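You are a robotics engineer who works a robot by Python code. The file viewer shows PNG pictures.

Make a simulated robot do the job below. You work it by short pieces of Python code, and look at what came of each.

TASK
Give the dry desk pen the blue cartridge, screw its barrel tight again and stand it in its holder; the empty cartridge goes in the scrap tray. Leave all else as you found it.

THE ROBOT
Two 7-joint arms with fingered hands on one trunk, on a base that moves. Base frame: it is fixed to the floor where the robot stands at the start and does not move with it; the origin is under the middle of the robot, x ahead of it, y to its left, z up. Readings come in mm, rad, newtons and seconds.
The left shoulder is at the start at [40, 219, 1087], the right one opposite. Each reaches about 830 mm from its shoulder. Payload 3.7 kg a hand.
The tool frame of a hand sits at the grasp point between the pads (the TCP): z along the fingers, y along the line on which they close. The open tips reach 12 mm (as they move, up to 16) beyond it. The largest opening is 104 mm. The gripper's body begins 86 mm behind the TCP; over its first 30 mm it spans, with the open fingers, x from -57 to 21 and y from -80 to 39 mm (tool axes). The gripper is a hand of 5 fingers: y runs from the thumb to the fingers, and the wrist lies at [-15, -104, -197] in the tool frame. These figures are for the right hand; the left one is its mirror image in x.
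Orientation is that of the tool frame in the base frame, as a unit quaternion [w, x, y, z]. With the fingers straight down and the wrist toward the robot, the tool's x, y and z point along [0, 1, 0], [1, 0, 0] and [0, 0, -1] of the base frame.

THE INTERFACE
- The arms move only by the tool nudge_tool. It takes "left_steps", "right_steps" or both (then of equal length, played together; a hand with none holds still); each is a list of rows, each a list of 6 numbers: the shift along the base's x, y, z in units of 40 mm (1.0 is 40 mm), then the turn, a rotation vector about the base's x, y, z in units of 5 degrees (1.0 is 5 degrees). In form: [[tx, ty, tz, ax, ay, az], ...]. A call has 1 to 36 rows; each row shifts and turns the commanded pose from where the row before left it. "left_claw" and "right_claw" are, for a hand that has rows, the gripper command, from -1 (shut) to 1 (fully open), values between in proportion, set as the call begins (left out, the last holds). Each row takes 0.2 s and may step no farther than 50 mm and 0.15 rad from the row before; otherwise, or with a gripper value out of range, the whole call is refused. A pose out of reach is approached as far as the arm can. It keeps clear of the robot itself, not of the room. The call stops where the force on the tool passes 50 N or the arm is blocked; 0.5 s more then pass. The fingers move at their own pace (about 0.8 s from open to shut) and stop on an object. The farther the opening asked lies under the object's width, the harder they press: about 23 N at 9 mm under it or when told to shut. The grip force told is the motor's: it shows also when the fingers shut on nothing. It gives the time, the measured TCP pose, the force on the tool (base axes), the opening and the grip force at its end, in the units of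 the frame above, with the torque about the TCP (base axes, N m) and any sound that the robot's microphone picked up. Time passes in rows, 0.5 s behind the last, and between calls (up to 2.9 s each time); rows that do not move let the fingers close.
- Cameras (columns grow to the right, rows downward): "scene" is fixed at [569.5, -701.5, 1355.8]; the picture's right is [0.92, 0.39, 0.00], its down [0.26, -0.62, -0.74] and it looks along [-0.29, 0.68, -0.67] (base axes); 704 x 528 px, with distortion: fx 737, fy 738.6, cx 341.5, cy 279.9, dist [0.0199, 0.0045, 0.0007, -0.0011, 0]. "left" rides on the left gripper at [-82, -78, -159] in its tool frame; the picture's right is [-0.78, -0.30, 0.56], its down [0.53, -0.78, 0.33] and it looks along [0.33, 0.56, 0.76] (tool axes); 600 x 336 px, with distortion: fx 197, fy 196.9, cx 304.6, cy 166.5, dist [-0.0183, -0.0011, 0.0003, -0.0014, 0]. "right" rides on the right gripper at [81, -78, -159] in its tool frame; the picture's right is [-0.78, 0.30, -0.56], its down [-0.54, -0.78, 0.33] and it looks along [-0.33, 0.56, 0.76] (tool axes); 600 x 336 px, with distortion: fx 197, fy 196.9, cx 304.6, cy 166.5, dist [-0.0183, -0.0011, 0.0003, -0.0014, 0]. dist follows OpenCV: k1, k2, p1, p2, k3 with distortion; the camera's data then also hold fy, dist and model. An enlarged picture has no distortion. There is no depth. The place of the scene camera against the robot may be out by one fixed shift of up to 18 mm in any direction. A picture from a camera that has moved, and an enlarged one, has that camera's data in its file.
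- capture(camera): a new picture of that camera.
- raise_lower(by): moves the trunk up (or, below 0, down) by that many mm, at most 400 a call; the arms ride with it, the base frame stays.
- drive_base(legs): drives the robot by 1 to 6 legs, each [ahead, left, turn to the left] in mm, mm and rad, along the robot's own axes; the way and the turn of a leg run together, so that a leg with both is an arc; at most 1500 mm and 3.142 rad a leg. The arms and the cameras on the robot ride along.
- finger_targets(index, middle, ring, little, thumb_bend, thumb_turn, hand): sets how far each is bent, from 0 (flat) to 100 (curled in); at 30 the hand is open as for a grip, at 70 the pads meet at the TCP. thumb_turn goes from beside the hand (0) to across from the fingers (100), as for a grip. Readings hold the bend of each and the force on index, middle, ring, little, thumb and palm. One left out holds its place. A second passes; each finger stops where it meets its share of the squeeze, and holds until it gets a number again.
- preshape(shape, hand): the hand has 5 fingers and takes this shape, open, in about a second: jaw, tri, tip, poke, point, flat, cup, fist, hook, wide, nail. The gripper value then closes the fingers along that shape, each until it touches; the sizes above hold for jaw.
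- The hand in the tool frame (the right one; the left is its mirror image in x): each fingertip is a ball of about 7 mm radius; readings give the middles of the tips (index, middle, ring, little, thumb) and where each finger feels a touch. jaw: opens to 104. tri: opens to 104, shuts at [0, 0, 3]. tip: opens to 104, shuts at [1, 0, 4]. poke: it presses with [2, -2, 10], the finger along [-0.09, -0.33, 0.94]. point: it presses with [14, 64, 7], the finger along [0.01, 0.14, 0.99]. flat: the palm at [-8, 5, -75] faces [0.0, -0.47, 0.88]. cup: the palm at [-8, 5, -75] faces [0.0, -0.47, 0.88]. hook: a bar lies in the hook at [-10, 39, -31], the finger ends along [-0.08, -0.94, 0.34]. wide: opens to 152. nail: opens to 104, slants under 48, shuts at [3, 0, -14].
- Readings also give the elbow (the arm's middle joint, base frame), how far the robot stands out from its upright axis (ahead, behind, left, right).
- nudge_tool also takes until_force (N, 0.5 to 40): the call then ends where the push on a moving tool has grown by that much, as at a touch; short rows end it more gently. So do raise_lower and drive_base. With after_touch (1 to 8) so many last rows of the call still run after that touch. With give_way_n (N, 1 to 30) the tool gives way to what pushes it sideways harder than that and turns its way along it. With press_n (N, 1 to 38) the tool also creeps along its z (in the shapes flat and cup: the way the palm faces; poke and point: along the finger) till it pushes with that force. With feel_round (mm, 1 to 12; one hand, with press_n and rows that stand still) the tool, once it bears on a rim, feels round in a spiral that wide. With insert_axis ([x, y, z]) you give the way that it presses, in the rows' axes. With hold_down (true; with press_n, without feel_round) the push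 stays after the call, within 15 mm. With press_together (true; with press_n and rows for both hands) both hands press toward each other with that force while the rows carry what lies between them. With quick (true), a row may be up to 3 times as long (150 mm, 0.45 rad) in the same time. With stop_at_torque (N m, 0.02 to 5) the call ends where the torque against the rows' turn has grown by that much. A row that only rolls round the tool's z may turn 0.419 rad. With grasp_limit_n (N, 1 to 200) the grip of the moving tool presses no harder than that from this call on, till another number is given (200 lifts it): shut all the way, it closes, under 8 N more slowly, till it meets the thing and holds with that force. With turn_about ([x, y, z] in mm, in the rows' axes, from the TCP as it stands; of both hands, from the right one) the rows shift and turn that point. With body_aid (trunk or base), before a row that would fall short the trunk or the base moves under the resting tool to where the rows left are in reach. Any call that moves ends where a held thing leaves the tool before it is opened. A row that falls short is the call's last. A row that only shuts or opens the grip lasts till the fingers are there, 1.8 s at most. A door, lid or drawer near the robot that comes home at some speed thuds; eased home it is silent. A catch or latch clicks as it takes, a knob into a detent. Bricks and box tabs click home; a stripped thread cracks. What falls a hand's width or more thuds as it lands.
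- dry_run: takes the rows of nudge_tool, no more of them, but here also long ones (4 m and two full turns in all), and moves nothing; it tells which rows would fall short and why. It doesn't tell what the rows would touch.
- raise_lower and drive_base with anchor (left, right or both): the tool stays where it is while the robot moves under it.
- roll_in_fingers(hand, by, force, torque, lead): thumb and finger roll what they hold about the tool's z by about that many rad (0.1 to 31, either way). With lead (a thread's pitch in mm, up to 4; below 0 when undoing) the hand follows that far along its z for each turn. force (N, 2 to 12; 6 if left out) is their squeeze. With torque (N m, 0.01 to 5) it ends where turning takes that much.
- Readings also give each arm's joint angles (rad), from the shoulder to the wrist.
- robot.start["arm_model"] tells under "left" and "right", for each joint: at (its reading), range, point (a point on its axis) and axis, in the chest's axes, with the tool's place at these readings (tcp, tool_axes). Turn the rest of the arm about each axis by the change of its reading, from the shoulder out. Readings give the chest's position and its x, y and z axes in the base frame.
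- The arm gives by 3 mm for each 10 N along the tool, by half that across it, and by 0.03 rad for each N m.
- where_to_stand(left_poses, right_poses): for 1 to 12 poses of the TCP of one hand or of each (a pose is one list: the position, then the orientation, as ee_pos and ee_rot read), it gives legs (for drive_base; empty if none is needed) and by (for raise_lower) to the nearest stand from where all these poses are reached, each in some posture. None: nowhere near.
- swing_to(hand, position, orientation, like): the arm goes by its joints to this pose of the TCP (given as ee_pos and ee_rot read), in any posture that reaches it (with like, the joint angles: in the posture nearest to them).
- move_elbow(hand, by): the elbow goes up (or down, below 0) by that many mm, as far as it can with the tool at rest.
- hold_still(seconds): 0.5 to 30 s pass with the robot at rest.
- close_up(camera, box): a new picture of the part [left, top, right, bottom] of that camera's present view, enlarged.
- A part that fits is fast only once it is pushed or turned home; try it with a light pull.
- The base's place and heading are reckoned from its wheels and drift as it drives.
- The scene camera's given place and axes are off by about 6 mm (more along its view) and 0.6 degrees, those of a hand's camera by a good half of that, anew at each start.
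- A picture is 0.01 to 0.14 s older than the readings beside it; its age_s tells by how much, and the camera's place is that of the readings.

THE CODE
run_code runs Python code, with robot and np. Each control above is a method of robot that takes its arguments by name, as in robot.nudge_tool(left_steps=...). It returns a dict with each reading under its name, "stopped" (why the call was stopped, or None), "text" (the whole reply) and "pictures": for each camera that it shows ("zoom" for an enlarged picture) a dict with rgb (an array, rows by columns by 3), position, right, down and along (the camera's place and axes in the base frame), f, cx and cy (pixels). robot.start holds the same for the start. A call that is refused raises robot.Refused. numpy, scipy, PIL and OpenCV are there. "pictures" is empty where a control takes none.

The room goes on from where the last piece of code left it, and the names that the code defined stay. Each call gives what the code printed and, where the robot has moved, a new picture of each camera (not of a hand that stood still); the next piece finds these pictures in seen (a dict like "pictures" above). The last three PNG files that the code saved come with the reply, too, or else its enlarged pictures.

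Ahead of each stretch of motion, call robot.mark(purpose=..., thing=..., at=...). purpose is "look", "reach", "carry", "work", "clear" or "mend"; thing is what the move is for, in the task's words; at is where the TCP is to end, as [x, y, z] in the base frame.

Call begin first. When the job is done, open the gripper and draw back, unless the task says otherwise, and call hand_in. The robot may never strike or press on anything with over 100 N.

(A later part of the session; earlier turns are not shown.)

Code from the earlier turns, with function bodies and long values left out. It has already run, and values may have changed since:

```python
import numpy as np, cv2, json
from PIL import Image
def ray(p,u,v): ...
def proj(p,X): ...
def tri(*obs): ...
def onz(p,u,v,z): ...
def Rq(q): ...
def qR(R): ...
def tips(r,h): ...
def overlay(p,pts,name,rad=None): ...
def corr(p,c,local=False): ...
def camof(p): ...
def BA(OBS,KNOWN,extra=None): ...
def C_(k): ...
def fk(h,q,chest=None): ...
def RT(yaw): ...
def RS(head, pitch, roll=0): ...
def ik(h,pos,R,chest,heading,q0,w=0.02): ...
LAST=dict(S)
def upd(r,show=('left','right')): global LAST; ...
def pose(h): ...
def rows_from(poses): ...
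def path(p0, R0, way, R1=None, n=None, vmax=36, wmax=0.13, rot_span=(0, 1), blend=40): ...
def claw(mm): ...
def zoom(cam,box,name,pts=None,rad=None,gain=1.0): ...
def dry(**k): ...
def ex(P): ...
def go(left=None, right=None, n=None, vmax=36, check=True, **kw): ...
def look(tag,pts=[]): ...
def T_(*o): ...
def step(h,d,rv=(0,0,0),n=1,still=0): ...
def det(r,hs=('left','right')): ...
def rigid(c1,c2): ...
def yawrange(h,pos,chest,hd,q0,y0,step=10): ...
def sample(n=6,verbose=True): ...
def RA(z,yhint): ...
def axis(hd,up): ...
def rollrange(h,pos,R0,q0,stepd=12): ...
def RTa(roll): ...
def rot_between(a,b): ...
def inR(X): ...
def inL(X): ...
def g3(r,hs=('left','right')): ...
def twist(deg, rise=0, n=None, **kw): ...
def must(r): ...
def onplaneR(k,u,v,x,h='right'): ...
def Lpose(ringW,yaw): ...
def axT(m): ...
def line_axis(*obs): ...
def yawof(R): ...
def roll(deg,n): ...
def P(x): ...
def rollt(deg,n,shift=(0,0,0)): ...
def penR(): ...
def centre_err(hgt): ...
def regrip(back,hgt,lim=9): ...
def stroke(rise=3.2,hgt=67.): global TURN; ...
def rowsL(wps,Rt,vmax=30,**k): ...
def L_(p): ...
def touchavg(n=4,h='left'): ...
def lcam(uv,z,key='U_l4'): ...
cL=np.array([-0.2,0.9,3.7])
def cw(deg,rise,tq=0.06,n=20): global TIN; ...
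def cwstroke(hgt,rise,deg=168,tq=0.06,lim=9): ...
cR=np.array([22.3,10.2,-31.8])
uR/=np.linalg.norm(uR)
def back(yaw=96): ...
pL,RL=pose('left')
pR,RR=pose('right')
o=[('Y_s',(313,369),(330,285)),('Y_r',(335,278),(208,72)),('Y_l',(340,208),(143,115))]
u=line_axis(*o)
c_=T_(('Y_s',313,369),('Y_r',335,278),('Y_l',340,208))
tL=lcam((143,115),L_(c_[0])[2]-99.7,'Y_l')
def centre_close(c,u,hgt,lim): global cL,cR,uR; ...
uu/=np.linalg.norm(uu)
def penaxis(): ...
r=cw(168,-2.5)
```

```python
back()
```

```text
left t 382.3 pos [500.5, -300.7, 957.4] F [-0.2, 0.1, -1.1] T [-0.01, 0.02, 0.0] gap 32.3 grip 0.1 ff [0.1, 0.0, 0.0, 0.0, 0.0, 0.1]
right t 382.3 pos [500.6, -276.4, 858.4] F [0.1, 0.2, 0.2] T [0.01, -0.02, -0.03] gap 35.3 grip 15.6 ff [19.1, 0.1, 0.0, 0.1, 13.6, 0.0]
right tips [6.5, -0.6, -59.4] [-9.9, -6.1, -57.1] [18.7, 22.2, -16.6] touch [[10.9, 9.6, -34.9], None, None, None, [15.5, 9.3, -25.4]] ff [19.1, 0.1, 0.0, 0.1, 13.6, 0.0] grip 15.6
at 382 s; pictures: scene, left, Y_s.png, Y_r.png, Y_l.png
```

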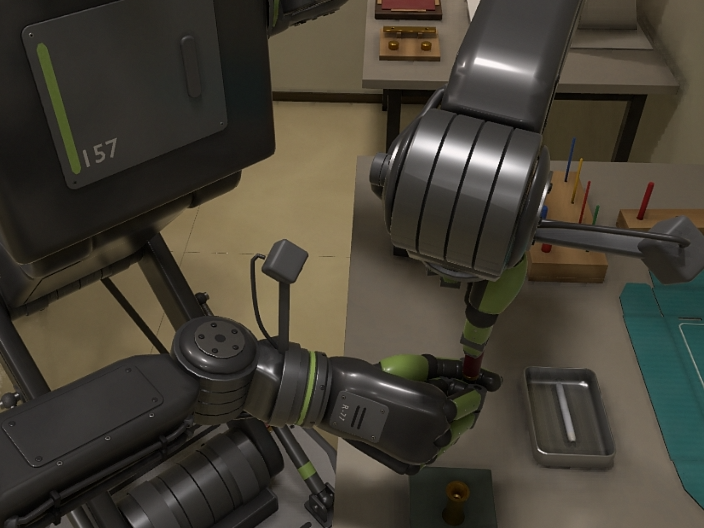

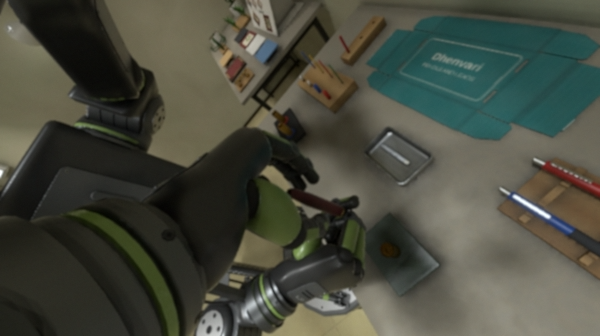

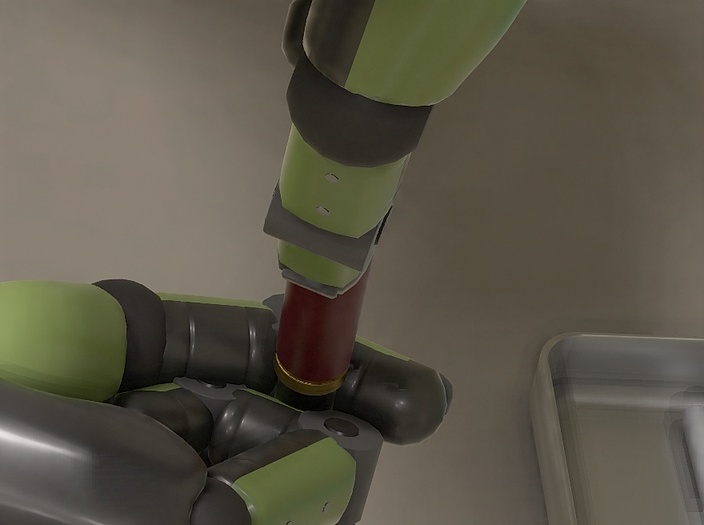

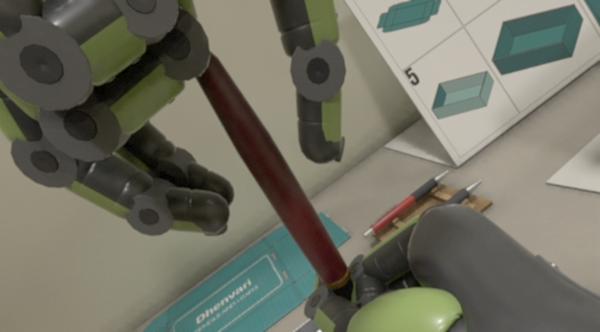

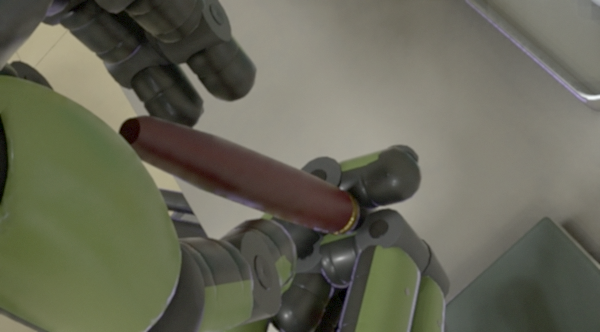

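```python
def measure(cs,cr,cl,tl,L=99.0):
    global pL,RL
    pL,RL=pose('left');pR,RR=pose('right')
    c=T_(('Y_s',*cs),('Y_r',*cr),('Y_l',*cl));print(c,RR.inv().apply(c[0]-pR))
    c=c[0];tL=lcam(tl,L_(c)[2]-L,'Y_l');u=pL+RL.apply(tL)-c;u/=np.linalg.norm(u);print('axis',u,tL,L_(c));return c,u
c,u=measure((311,369),(336,277),(342,212),(129,131))
print(line_axis(('Y_s',(311,369),(325,290)),('Y_r',(336,277),(213,70)),('Y_l',(342,212),(129,131))))
r=centre_close(c,u,61.0,11)
r=cw(168,-2.8,tq=0.08);g3(r,('right',))
m,_=sample(3);print(axT(m))
```

```text
(array([ 499.2, -298.9,  893.7]), [0.8, 0.3, 0.6]) [ 23.47   11.015 -32.896]
axis [ 0.024 -0.035  0.999] [ -0.1   0.4 -35.3] [-0.4 -2.  63.7]
[ 0.013 -0.051  0.999]
move [ 0.2 -1.4  0.9] [-1.4 -0.3  0. ]
left t 384.0 pos [499.5, -301.9, 957.7] F [-0.4, 0.6, 0.9] T [0.03, -0.01, -0.05] gap 5.3 grip 10.9 ff [3.8, 2.7, 0.0, 0.0, 6.4, 0.0]
right t 384.0 pos [500.6, -276.4, 858.5] F [0.3, 0.8, 0.3] T [-0.01, -0.02, 0.0] gap 35.3 grip 16.7 ff [18.9, 0.1, 0.0, 0.0, 13.5, 0.0]
left tips [-9.0, 8.4, 3.9] [8.9, 5.8, 3.9] [-0.3, -12.7, 2.9] touch [[-5.4, 4.2, 4.0], [5.1, 2.6, 4.5], None, None, [-1.3, -7.5, 3.2]] ff [3.8, 2.7, 0.0, 0.0, 6.4, 0.0] grip 10.9
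right tips [6.5, -0.6, -59.4] [-9.9, -6.1, -57.1] [18.7, 22.2, -16.6] touch [[10.9, 9.0, -33.9], None, None, None, [16.5, 9.3, -25.0]] ff [18.9, 0.1, 0.0, 0.0, 13.5, 0.0] grip 16.7
cL [-0.7 -1.2  3.7]
left t 388.5 pos [503.3, -303.1, 956.9] F [0.3, -0.5, 2.5] T [-0.07, -0.06, 0.01] gap 5.0 grip 11.0 ff [7.6, 8.5, 0.0, 0.1, 10.4, 0.0]
right t 388.5 pos [501.2, -274.7, 859.1] F [-0.4, 0.0, 1.0] T [0.06, -0.04, -0.04] gap 35.3 grip 16.6 ff [19.8, 0.0, 0.0, 0.0, 13.5, 0.0]
left tips [-9.0, 8.4, 3.9] [8.0, 4.7, 3.8] [0.6, -13.1, 3.1] touch [[-6.2, 4.9, 3.9], [3.9, 2.5, 7.2], None, None, [-0.7, -6.9, 3.7]] ff [7.6, 8.5, 0.0, 0.1, 10.4, 0.0] grip 11.0
TIN 1166 []
right tips [6.5, -0.6, -59.4] [-9.9, -6.1, -57.1] [18.7, 22.2, -16.6] touch [[11.1, 8.7, -34.5], None, None, None, [16.0, 9.3, -25.8]] ff [19.8, 0.0, 0.0, 0.0, 13.5, 0.0] grip 16.6
TL [-0.02  -0.037 -0.023] TR [ 0.077 -0.02  -0.013] FL [ 0.6 -0.1  2.6] FR [-0.7  0.4  0. ] grip [10.5 10.7 10.9] [16.8 16.3 16.5] sdT 0.018
(-0.022, 0.006)
at 390 s; pictures: scene, left, Y_s.png, Y_r3.png
```

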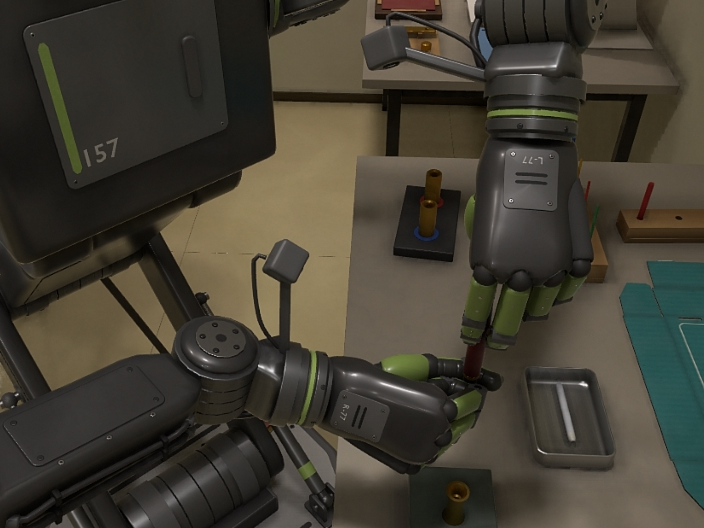

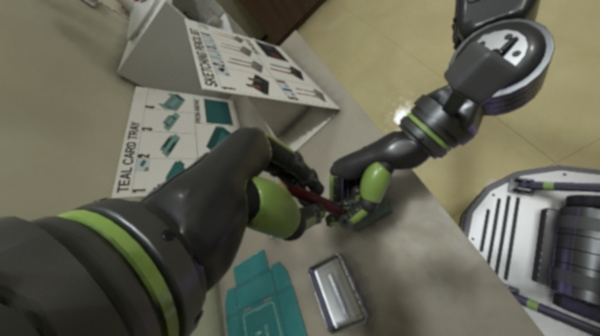

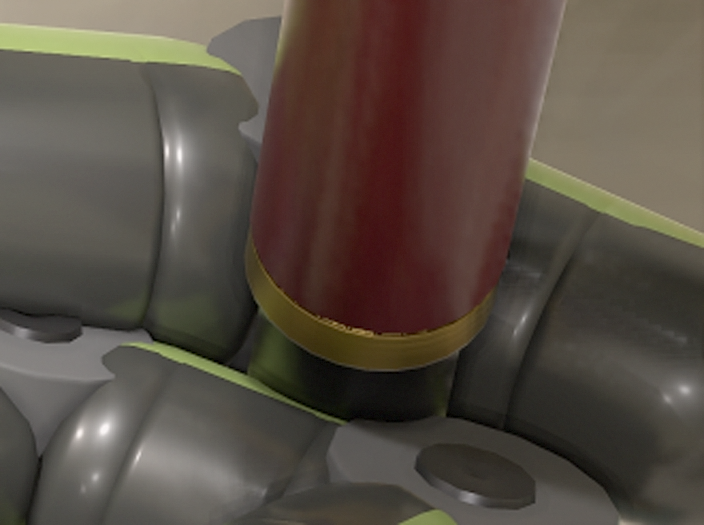

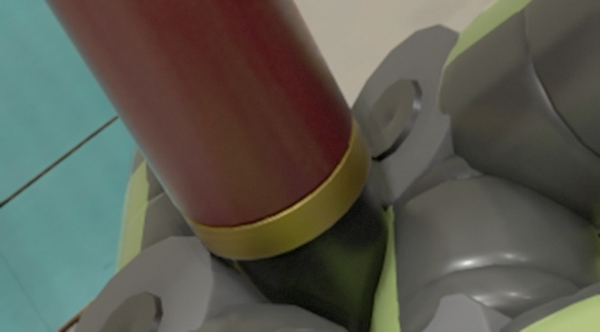

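```python
back(90)
```

```text
left t 393.1 pos [501.5, -303.3, 955.9] F [-0.6, 0.0, -0.5] T [-0.02, -0.04, -0.02] gap 29.6 grip 0.1 ff [0.0, 0.0, 0.1, 0.0, 0.0, 0.1]
right t 393.1 pos [500.2, -275.7, 857.3] F [0.4, 0.5, -0.6] T [0.0, -0.04, 0.01] gap 35.3 grip 16.6 ff [19.3, 0.0, 0.0, 0.0, 13.7, 0.0]
right tips [6.5, -0.6, -59.4] [-9.9, -6.1, -57.1] [18.7, 22.2, -16.6] touch [[11.1, 8.9, -33.4], None, None, None, [15.6, 9.2, -25.4]] ff [19.3, 0.0, 0.0, 0.0, 13.7, 0.0] grip 16.6
at 393 s; pictures: scene, left, Y_s.png, Y_r.png, Y_l.png
```

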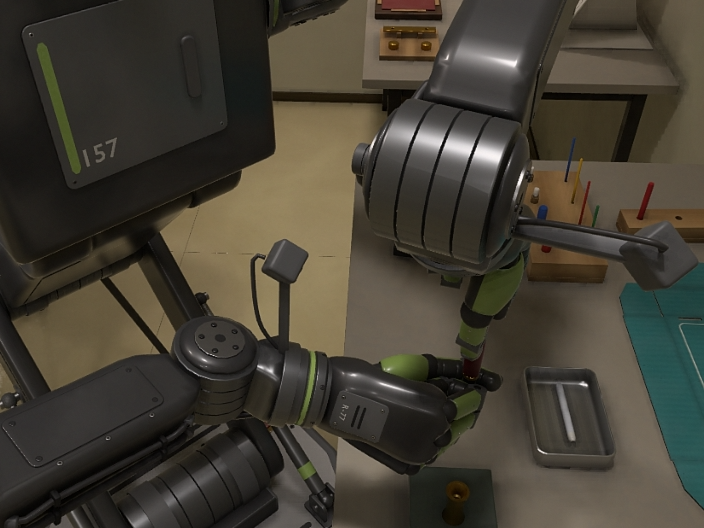

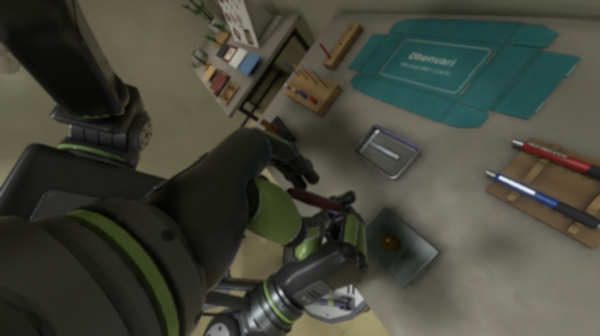

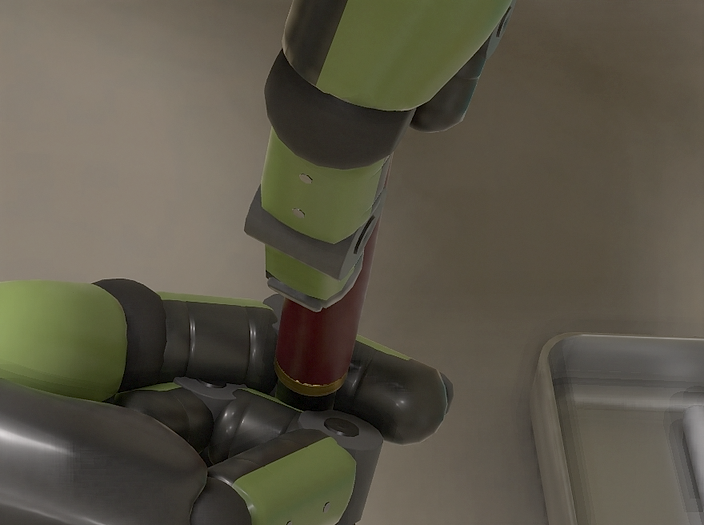

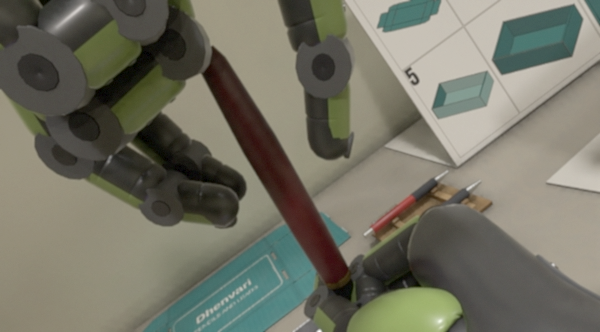

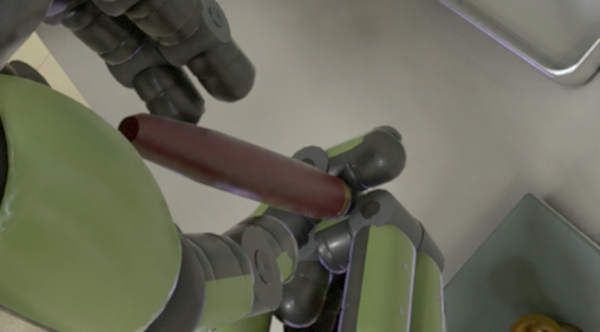

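```python
c,u=measure((311,370),(337,277),(334,198),(128,128),L=98.3)
r=centre_close(c,u,60.5,12)
m,_=sample(3);print('before',axT(m))
r=cw(40,-1.2,tq=0.09,n=7);g3(r,('right',))
m,_=sample(4);print(axT(m))
```

```text
(array([ 499.3, -299.4,  894. ]), [0.8, 1.2, 0.7]) [ 24.333  12.081 -34.225]
axis [ 0.031 -0.064  0.997] [  0.2  -1.  -36.3] [ 0.3  1.5 62. ]
move [-0.4 -1.1  2.1] [ 1.5  0.1 -0. ]
left t 394.8 pos [501.0, -305.4, 958.3] F [-0.3, -0.1, 0.0] T [0.05, 0.01, -0.01] gap 3.7 grip 11.3 ff [5.0, 5.1, 0.1, 0.1, 9.5, 0.1]
right t 394.8 pos [500.3, -276.0, 857.3] F [0.3, 0.8, 0.1] T [-0.03, -0.02, 0.02] gap 35.3 grip 16.3 ff [19.0, 0.1, 0.0, 0.1, 13.6, 0.0]
left tips [-9.7, 7.2, 4.7] [8.8, 9.5, 3.3] [-0.1, -11.6, 3.3] touch [[-4.9, 4.6, 4.0], [5.7, 4.9, 3.6], None, None, [-0.2, -5.7, 2.8]] ff [5.0, 5.1, 0.1, 0.1, 9.5, 0.1] grip 11.3
right tips [6.5, -0.6, -59.4] [-9.9, -6.1, -57.1] [18.7, 22.2, -16.6] touch [[10.9, 9.7, -33.6], None, None, None, [15.7, 9.4, -24.9]] ff [19.0, 0.1, 0.0, 0.1, 13.6, 0.0] grip 16.3
cL [0.1 0.4 3.7]
TL [0.02  0.017 0.01 ] TR [-0.02   0.007 -0.023] FL [-0.2 -0.1  0.1] FR [-0.   0.1  0.5] grip [12.  11.9 12.2] [16.8 16.4 16.1] sdT 0.01
before (0.009, -0.023)
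left t 398.0 pos [500.7, -305.3, 955.7] F [0.3, -0.1, 2.1] T [0.02, 0.0, 0.01] gap 4.7 grip 11.7 ff [6.9, 7.0, 0.1, 0.0, 11.3, 0.1]
right t 398.0 pos [500.3, -275.7, 856.8] F [-0.6, 0.3, -0.4] T [0.05, -0.03, -0.01] gap 35.3 grip 16.8 ff [20.2, 0.0, 0.1, 0.0, 13.8, 0.1]
left tips [-9.7, 7.2, 4.7] [10.3, 8.2, 3.1] [-0.1, -11.6, 3.3] touch [[-4.8, 3.9, 4.6], [5.7, 6.6, 5.2], None, None, [0.7, -5.5, 2.8]] ff [6.9, 7.0, 0.1, 0.0, 11.3, 0.1] grip 11.7
TIN 1206 []
right tips [6.5, -0.6, -59.4] [-9.9, -6.1, -57.1] [18.5, 23.0, -16.2] touch [[10.7, 9.3, -34.8], None, None, None, [15.8, 8.2, -25.1]] ff [20.2, 0.0, 0.1, 0.0, 13.8, 0.1] grip 16.8
TL [0.038 0.015 0.025] TR [ 0.078 -0.01  -0.025] FL [0.1 0.5 2.5] FR [-0.1 -0.7  0. ] grip [12.  12.1 11.2 11.8] [17.1 17.2 17.2 17.5] sdT 0.014
(0.025, -0.021)
at 400 s; pictures: scene, left, Y_s.png, Y_r3.png
```

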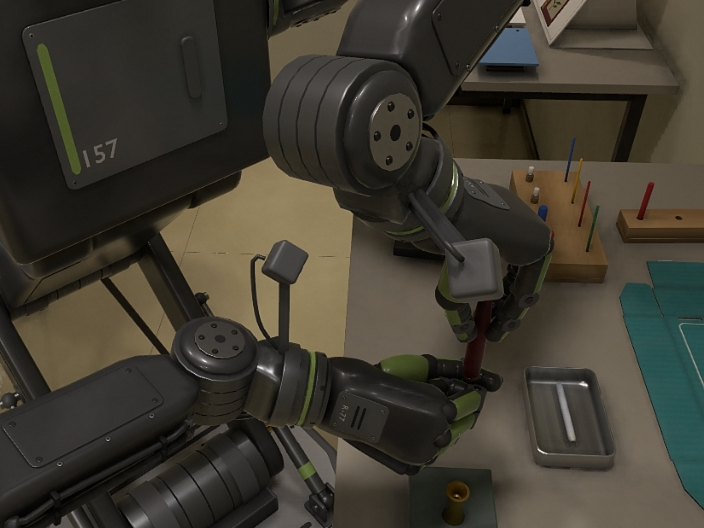

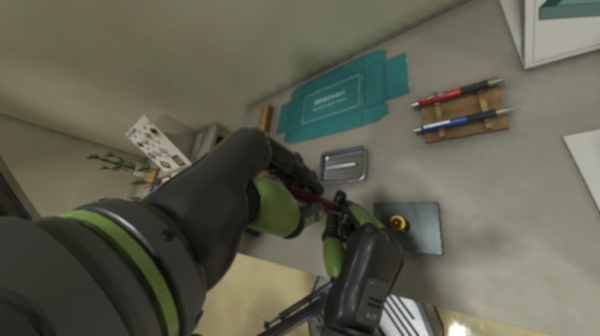

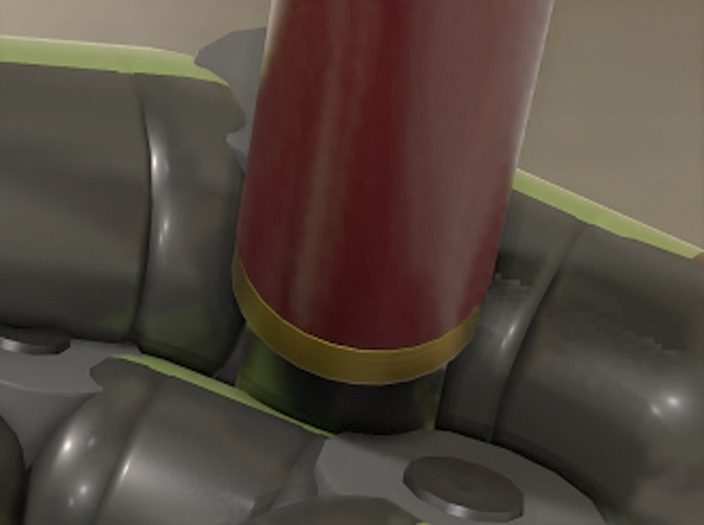

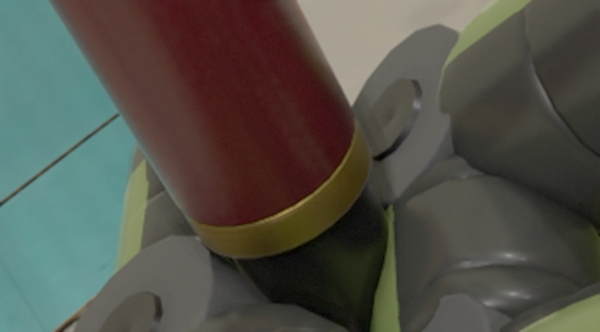

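```python
r=cw(30,-0.2,tq=0.09,n=6);g3(r,('right',))
m,_=sample(4);print(axT(m))
```

```text
left t 401.7 pos [500.9, -304.4, 957.2] F [0.0, 0.7, 2.3] T [0.03, -0.05, 0.05] gap 4.7 grip 10.6 ff [7.1, 7.9, 0.0, 0.1, 9.5, 0.0]
right t 401.7 pos [500.7, -275.0, 858.8] F [-0.2, -0.6, 0.3] T [0.04, 0.01, -0.06] gap 35.6 grip 17.4 ff [20.3, 0.1, 0.0, 0.0, 14.7, 0.0]
left tips [-9.0, 7.5, 4.8] [7.7, 8.8, 4.3] [-0.2, -12.0, 3.0] touch [[-5.2, 4.4, 3.9], [5.2, 5.6, 6.7], None, None, [0.5, -5.8, 3.4]] ff [7.1, 7.9, 0.0, 0.1, 9.5, 0.0] grip 10.6
TIN 1236 []
right tips [6.5, -0.6, -59.4] [-9.9, -6.1, -57.1] [18.5, 23.0, -16.2] touch [[11.4, 9.4, -33.9], None, None, None, [15.8, 9.0, -24.9]] ff [20.3, 0.1, 0.0, 0.0, 14.7, 0.0] grip 17.4
TL [ 0.022 -0.015  0.005] TR [ 0.032 -0.008 -0.01 ] FL [0.3 0.1 2.5] FR [-0.3  0.  -0. ] grip [11.9 12.3 11.8 12.1] [16.5 19.1 18.7 18.3] sdT 0.016
(0.007, -0.002)
at 404 s; pictures: scene, left, Y_s.png, Y_r3.png
```

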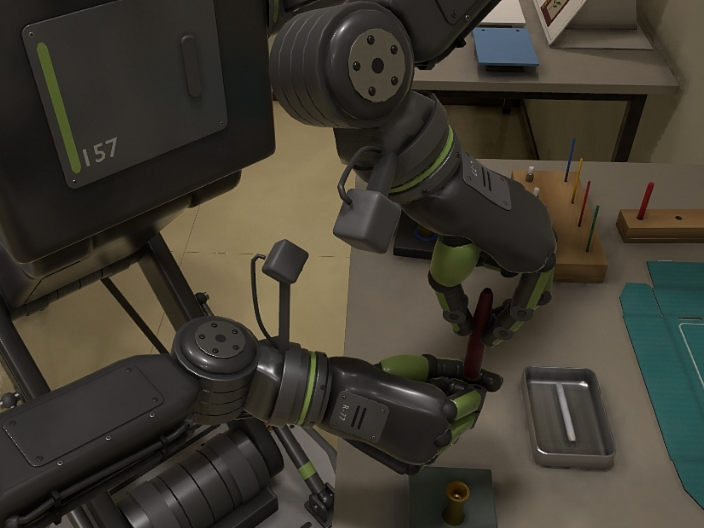

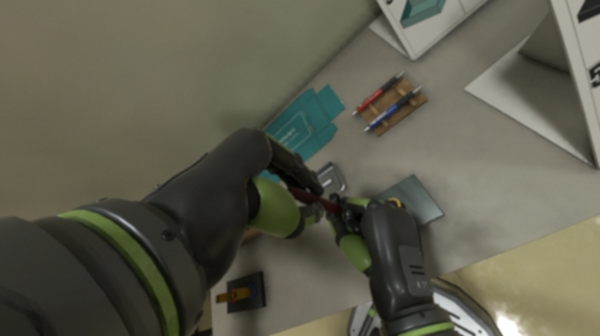

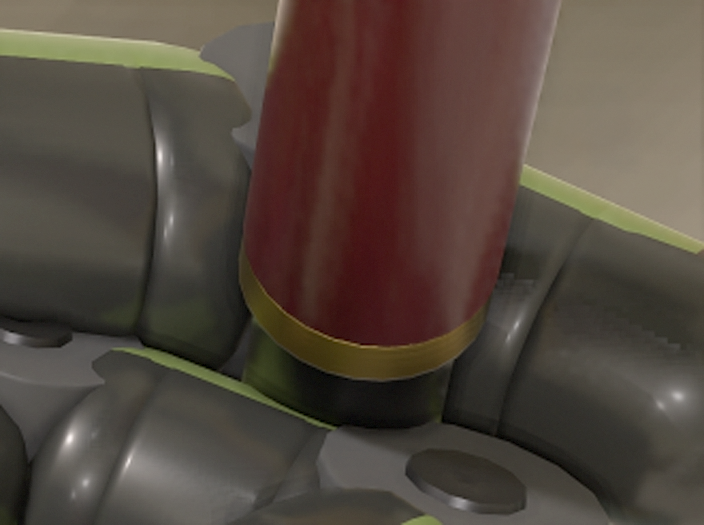

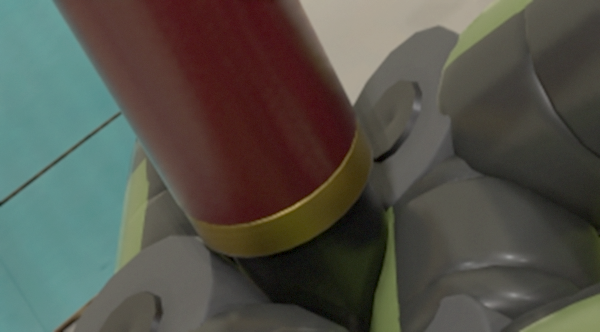

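```python
r=cw(24,-0.1,tq=0.035,n=8);g3(r,('right',))
m,_=sample(4);print(axT(m))
```

```text
left t 406.4 pos [500.1, -303.5, 957.1] F [1.1, 0.0, 1.8] T [0.06, -0.05, 0.06] gap 4.4 grip 12.1 ff [9.1, 10.7, 0.1, 0.0, 11.3, 0.0]
right t 406.4 pos [500.7, -274.9, 859.0] F [-0.2, -0.2, -0.5] T [0.05, -0.01, -0.07] gap 36.4 grip 21.5 ff [20.5, 0.1, 0.0, 0.0, 22.2, 0.1]
left tips [-7.8, 7.2, 3.6] [9.5, 7.6, 3.5] [0.5, -11.4, 2.7] touch [[-5.7, 5.7, 4.2], [5.1, 4.4, 8.0], None, None, [0.5, -5.2, 3.8]] ff [9.1, 10.7, 0.1, 0.0, 11.3, 0.0] grip 12.1
TIN 1260 []
right tips [5.7, -1.5, -59.8] [-9.9, -6.1, -57.1] [20.0, 23.4, -16.8] touch [[11.3, 11.2, -32.7], None, None, None, [16.2, 9.3, -25.0]] ff [20.5, 0.1, 0.0, 0.0, 22.2, 0.1] grip 21.5
TL [ 0.038 -0.05   0.05 ] TR [ 0.062  0.    -0.073] FL [0.7 0.4 2. ] FR [-0.6 -0.3 -0. ] grip [12.2 11.8 12.2 11.6] [21.6 22.  21.3 21.3] sdT 0.015
(0.054, -0.058)
at 408 s; pictures: scene, left, Y_s.png, Y_r3.png
```

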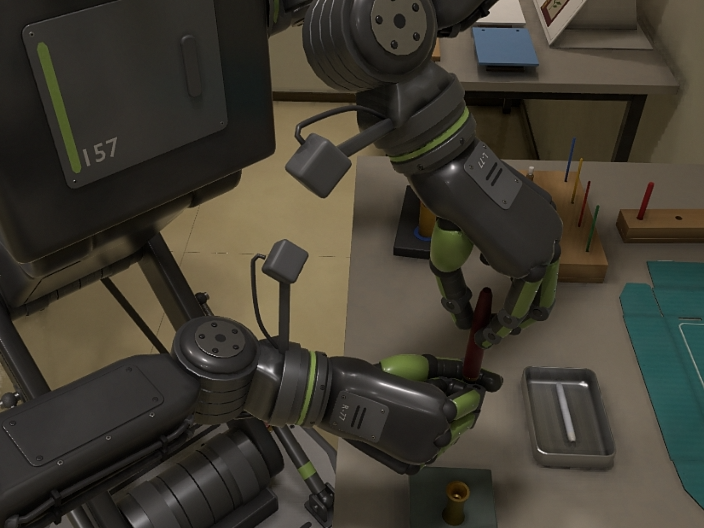

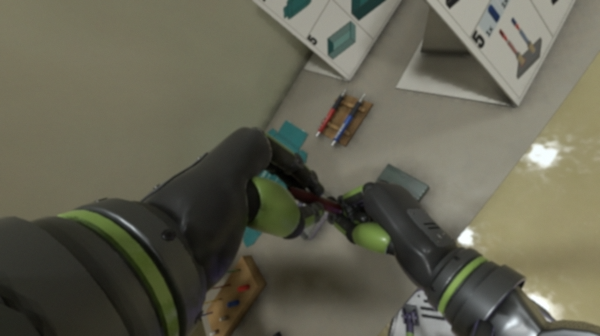

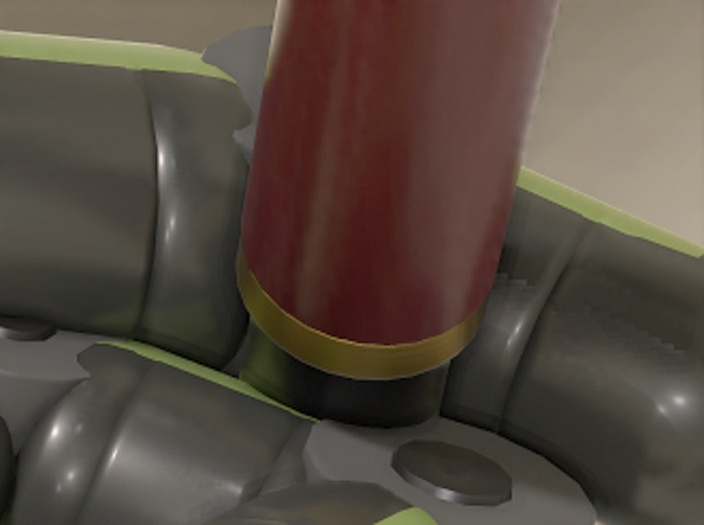

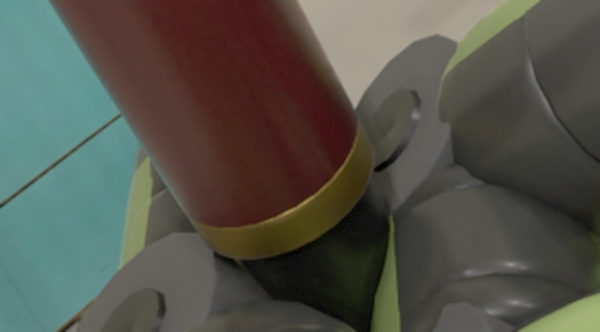

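```python
r=cw(15,0,tq=0.03,n=6);g3(r,('right',))
m,_=sample(4);print(axT(m))
```

```text
left t 410.0 pos [499.9, -303.1, 956.7] F [0.5, 0.4, 3.1] T [-0.01, -0.04, 0.07] gap 4.6 grip 12.1 ff [7.2, 10.6, 0.1, 0.1, 11.3, 0.1]
right t 410.0 pos [500.7, -274.7, 858.7] F [-0.2, 0.2, 0.1] T [0.05, -0.02, -0.06] gap 35.6 grip 20.9 ff [19.6, 0.0, 0.0, 0.2, 21.8, 0.0]
left tips [-8.4, 5.8, 4.0] [9.0, 9.1, 4.4] [1.6, -10.4, 2.3] touch [[-4.1, 4.6, 3.2], [6.3, 5.8, 7.4], None, None, [0.9, -5.9, 1.7]] ff [7.2, 10.6, 0.1, 0.1, 11.3, 0.1] grip 12.1
TIN 1275 []
right tips [5.7, -1.5, -59.8] [-9.9, -6.1, -57.1] [20.0, 23.4, -16.8] touch [[11.3, 11.7, -33.2], None, None, None, [15.9, 9.1, -25.6]] ff [19.6, 0.0, 0.0, 0.2, 21.8, 0.0] grip 20.9
TL [ 0.008 -0.073  0.065] TR [ 0.02  -0.02  -0.093] FL [ 1.  -0.1  2.6] FR [-0.8  0.4  0.1] grip [11.9 12.2 12.  12.7] [20.7 21.1 21.3 21.1] sdT 0.013
(0.069, -0.071)
at 412 s; pictures: scene, left, Y_s.png, Y_r3.png
```

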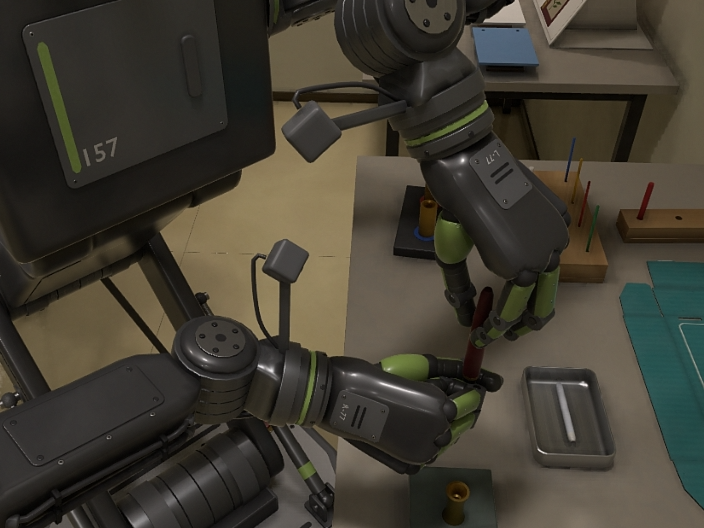

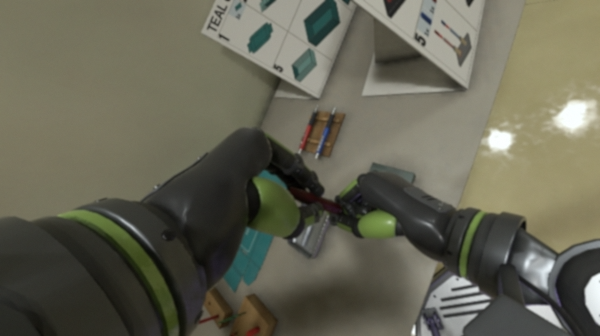

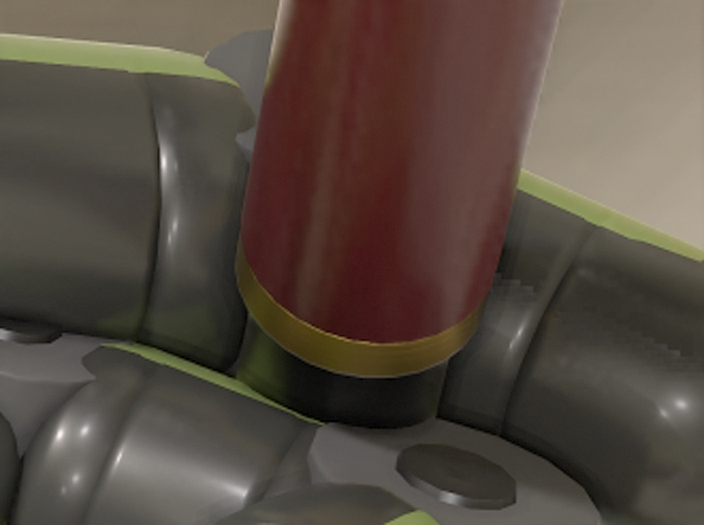

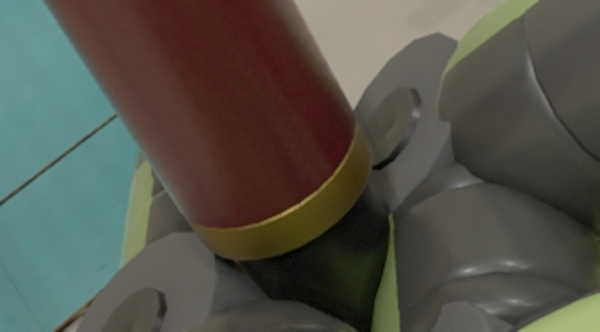

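```python
r=cw(12,0,tq=0.025,n=5);g3(r,('right',))
m,_=sample(4);print(axT(m))
```

```text
left t 413.3 pos [499.7, -303.6, 955.6] F [0.0, 0.6, 3.3] T [-0.02, 0.0, 0.07] gap 3.7 grip 12.4 ff [6.2, 9.2, 0.0, 0.0, 11.2, 0.0]
right t 413.3 pos [501.0, -274.7, 858.7] F [-0.6, 0.1, -0.1] T [0.05, 0.0, -0.08] gap 36.1 grip 21.5 ff [20.2, 0.0, 0.1, 0.0, 22.6, 0.0]
left tips [-9.0, 6.1, 4.1] [9.1, 8.5, 4.1] [-0.3, -10.7, 2.6] touch [[-5.0, 3.1, 3.8], [5.4, 5.6, 6.3], None, None, [0.3, -6.1, 3.1]] ff [6.2, 9.2, 0.0, 0.0, 11.2, 0.0] grip 12.4
TIN 1287 []
right tips [5.7, -1.5, -59.8] [-9.9, -6.1, -57.1] [20.0, 23.4, -16.8] touch [[11.3, 11.6, -33.0], None, None, None, [15.9, 9.3, -24.9]] ff [20.2, 0.0, 0.1, 0.0, 22.6, 0.0] grip 21.5
TL [ 0.018 -0.035  0.08 ] TR [ 0.058 -0.005 -0.07 ] FL [ 0.2 -0.3  2.4] FR [-0.5  0.4 -0.1] grip [12.1 11.9 12.1 11.6] [21.6 21.4 21.3 21.7] sdT 0.011
(0.083, -0.055)
at 415 s; pictures: scene, left, Y_s.png, Y_r3.png
```

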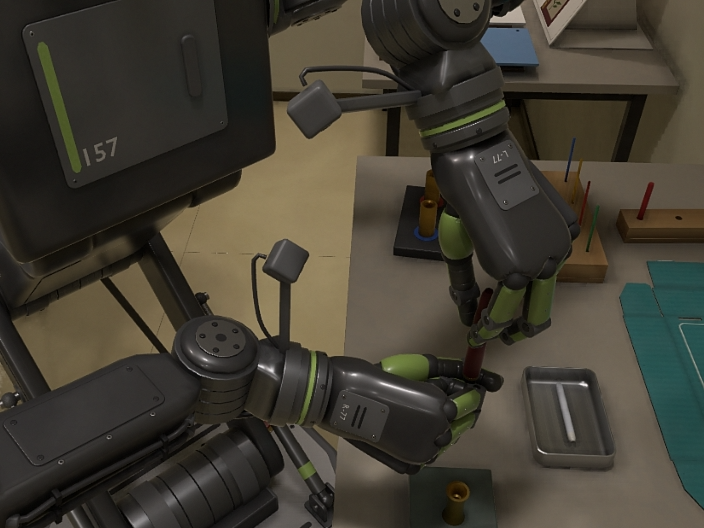

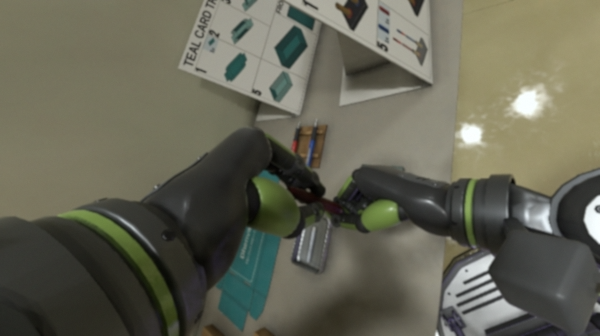

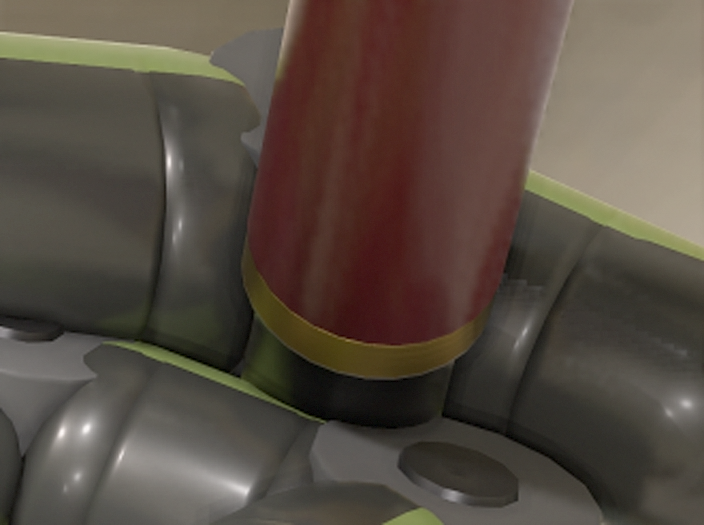

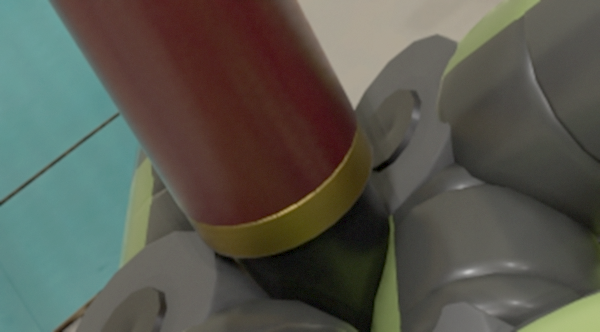

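```python
def avgzoom(cam,box,n=8):
    return np.mean([robot.close_up(camera=cam,box=box)['pictures']['zoom']['rgb'].astype(float) for i in range(n)],0)
A0=avgzoom('scene',[455,345,500,385]);B0=avgzoom('right',[280,135,325,185])
r=cw(38,0,tq=0.03,n=10);g3(r,('right',))
m,_=sample(4);print(axT(m))
A1=avgzoom('scene',[455,345,500,385]);B1=avgzoom('right',[280,135,325,185])
from scipy.ndimage import gaussian_filter
def hp(A):
    g=A.sum(2);g=gaussian_filter(g,1.5)/ (gaussian_filter(g,14)+5);return np.clip(128+(g-0.97)*900,0,255).astype(np.uint8)
Image.fromarray(np.hstack([hp(A0)[:,150:560],hp(A1)[:,150:560]])).save('hpA.png')
Image.fromarray(np.hstack([hp(B0)[:,100:480],hp(B1)[:,100:480]])).save('hpB.png')
```

```text
left t 417.8 pos [501.4, -303.6, 956.6] F [0.3, -0.6, 2.1] T [0.0, -0.04, 0.06] gap 4.3 grip 11.5 ff [8.9, 13.2, 0.1, 0.0, 13.3, 0.1]
right t 417.8 pos [501.1, -274.5, 858.8] F [-0.8, 1.3, -0.5] T [0.09, 0.04, -0.04] gap 36.1 grip 21.3 ff [20.2, 0.0, 0.0, 0.0, 22.8, 0.0]
left tips [-8.7, 9.2, 5.1] [9.5, 5.5, 3.0] [-3.7, -10.3, 2.2] touch [[-5.5, 6.5, 4.9], [6.5, 3.0, 5.5], None, None, [-2.9, -4.9, 1.0]] ff [8.9, 13.2, 0.1, 0.0, 13.3, 0.1] grip 11.5
TIN 1325 []
right tips [5.9, -1.6, -59.4] [-9.9, -6.1, -57.1] [20.0, 23.4, -16.8] touch [[10.7, 10.9, -33.8], None, None, None, [15.8, 8.9, -25.2]] ff [20.2, 0.0, 0.0, 0.0, 22.8, 0.0] grip 21.3
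TL [ 0.025 -0.035  0.073] TR [ 0.055 -0.015 -0.098] FL [ 0.7 -0.2  2.8] FR [-0.4  0.  -0.1] grip [11.7 12.3 12.  11.9] [21.2 22.5 22.4 21.9] sdT 0.018
(0.075, -0.084)
at 420 s; pictures: scene, left, Y_r3.png, hpA.png, hpB.png
```

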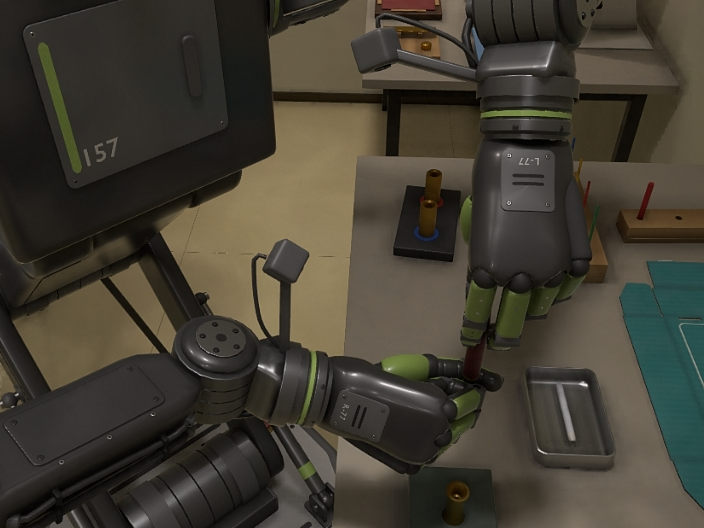

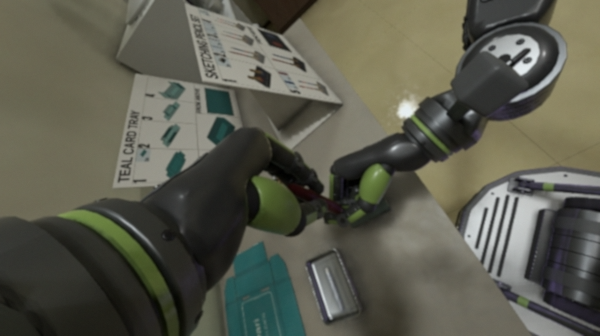

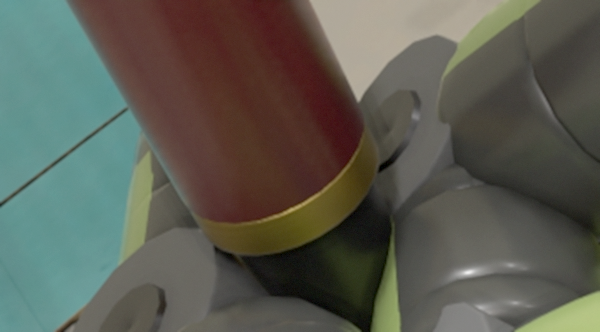

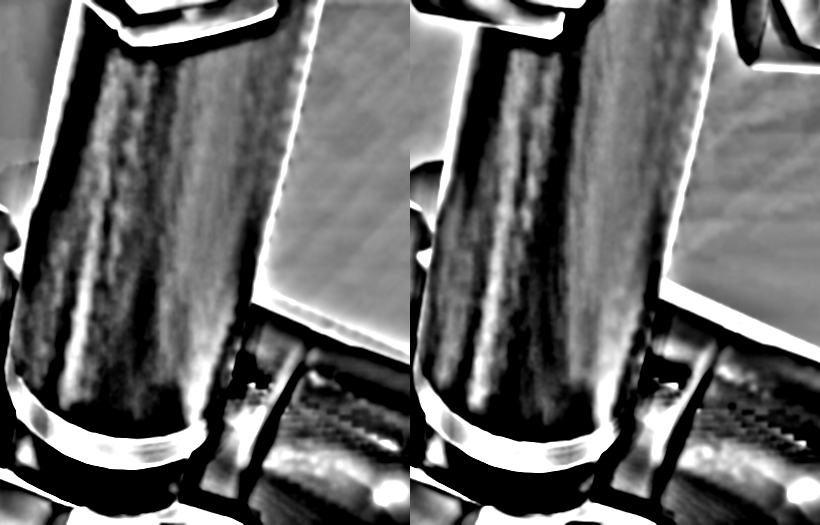

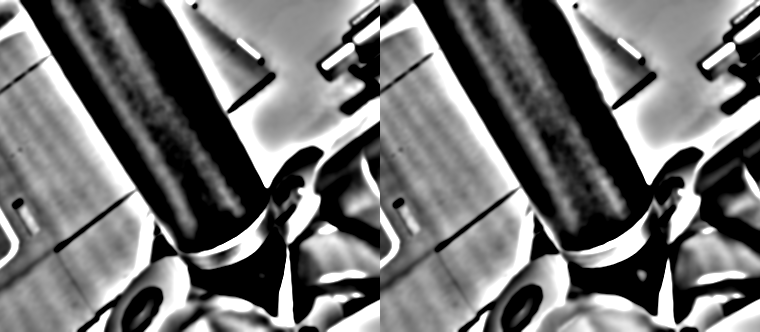

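```python
robot.mark(purpose='reach',thing='desk pen',at=[float(v) for v in pose('left')[0]])
r=upd(robot.nudge_tool(left_steps=[[0.]*6]*2,left_claw=claw(24)));g3(r)
zoom('scene',[430,290,530,410],'Y_s',gain=1.4)
zoom('right',[225,15,345,200],'Y_r',gain=1.5)
zoom('left',[275,160,385,240],'Y_l',gain=1.6);
```

```text
left t 421.9 pos [501.8, -304.5, 954.7] F [-1.0, -0.1, -0.5] T [0.04, 0.01, -0.03] gap 25.1 grip 0.1 ff [0.0, 0.0, 0.0, 0.1, 0.1, 0.1]
right t 421.9 pos [500.9, -274.7, 859.2] F [-0.5, -0.8, -0.2] T [0.01, 0.03, 0.0] gap 35.8 grip 19.2 ff [18.1, 0.1, 0.0, 0.0, 20.2, 0.1]
left tips [-9.2, 19.6, 3.7] [8.6, 18.7, 3.7] [0.2, -20.2, 3.3] touch None ff [0.0, 0.0, 0.0, 0.1, 0.1, 0.1] grip 0.1
right tips [6.8, -1.9, -58.6] [-9.9, -6.1, -57.1] [20.0, 23.4, -16.8] touch [[11.6, 11.2, -34.0], None, None, None, [15.9, 8.5, -25.5]] ff [18.1, 0.1, 0.0, 0.0, 20.2, 0.1] grip 19.2
at 422 s; pictures: scene, left, Y_s.png, Y_r.png, Y_l.png
```

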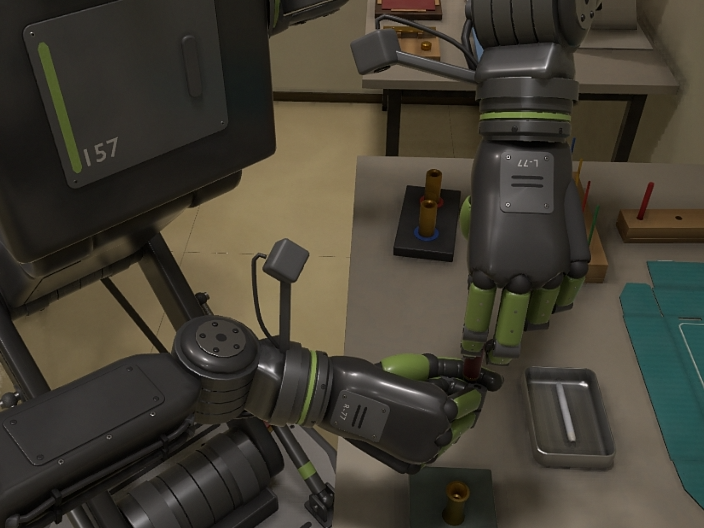

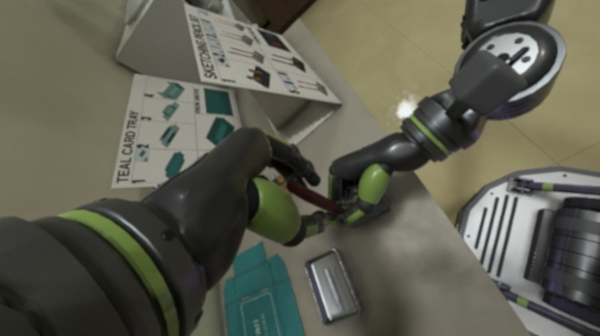

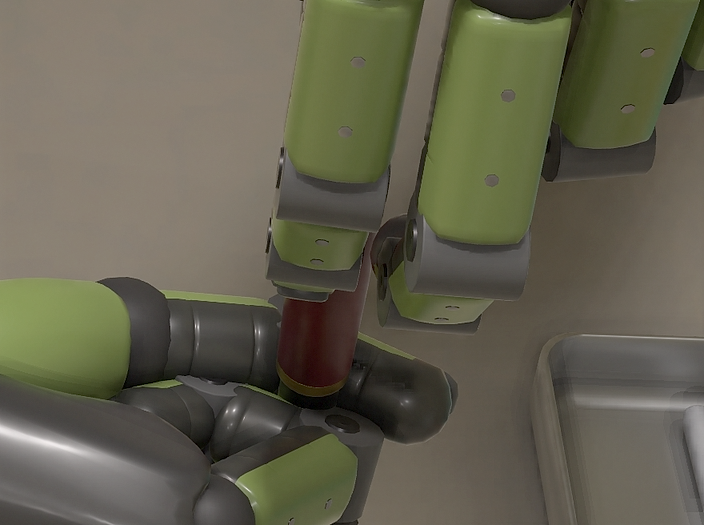

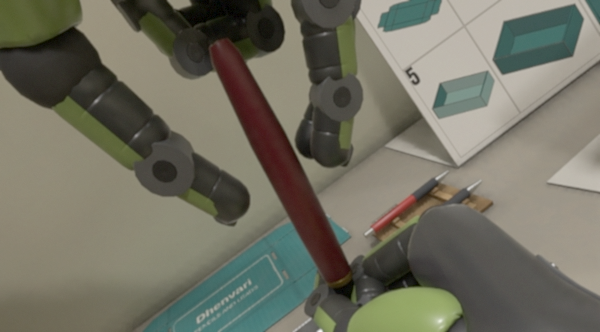

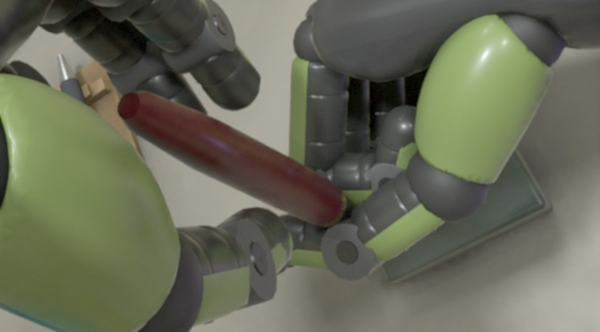

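```python
c,u=measure((312,370),(338,277),(330,207),(128,106),L=98.3)
t=T_(('Y_l',128,106),('Y_r',219,45));print(t,(t[0]-c)/np.linalg.norm(t[0]-c))
u=(u+(t[0]-c)/np.linalg.norm(t[0]-c));u/=np.linalg.norm(u)
r=centre_close(c,u,60.0,9)
zoom('left',[275,160,385,240],'Y_l',gain=1.6)
pR,RR=pose('right')
d1=RR.apply([-2.5,-6,-4.5]);d2=RR.apply([-2.5,-55,-6])
print(d1,d2)
for tg in([380,-400,880],[350,-440,870],[400,-340,880]):
    print(tg,dry(right_steps=rows_from(path(pR,RR,[pR+d1,pR+d2,np.array(tg,float)],RR,vmax=30))))
```

```text
(array([ 499.1, -299.3,  893.6]), [0.4, 0.2, 0.3]) [ 21.755  11.543 -34.427]
axis [ 0.018 -0.11   0.994] [ -3.4   2.4 -36.9] [ 0.2 -1.7 61.4]
(array([ 500.4, -309.9,  992. ]), [0.0, 0.0]) [ 0.013 -0.107  0.994]
move [-1.8 -0.8  2.3] [ 2.9 -1.2 -0.2]
left t 423.6 pos [498.9, -306.8, 958.7] F [0.9, -1.2, 0.7] T [0.05, 0.05, 0.03] gap 6.2 grip 6.3 ff [2.5, 3.6, 0.1, 0.0, 4.8, 0.0]
right t 423.6 pos [500.9, -274.6, 859.2] F [0.0, 0.2, -0.4] T [0.0, -0.01, -0.02] gap 35.5 grip 19.0 ff [17.6, 0.1, 0.1, 0.0, 20.7, 0.0]
left tips [-8.3, 5.0, 3.2] [8.7, 9.2, 3.7] [0.6, -12.8, 3.5] touch [[-4.1, 3.3, 3.4], [6.2, 4.5, 3.8], None, None, [0.4, -6.9, 2.2]] ff [2.5, 3.6, 0.1, 0.0, 4.8, 0.0] grip 6.3
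right tips [7.0, -1.2, -59.3] [-9.9, -6.1, -57.1] [20.0, 23.4, -16.8] touch [[10.8, 11.0, -34.0], None, None, None, [15.6, 10.2, -25.0]] ff [17.6, 0.1, 0.1, 0.0, 20.7, 0.0] grip 19.0
cL [ 0.7 -0.6  3.7]
[-7.619 -1.934 -0.842] [-52.05   18.644  -3.226]
[380, -400, 880] ['every row is in reach']
[350, -440, 870] ['every row is in reach']
[400, -340, 880] ['every row is in reach']
at 424 s; pictures: scene, left, Y_l.png
```

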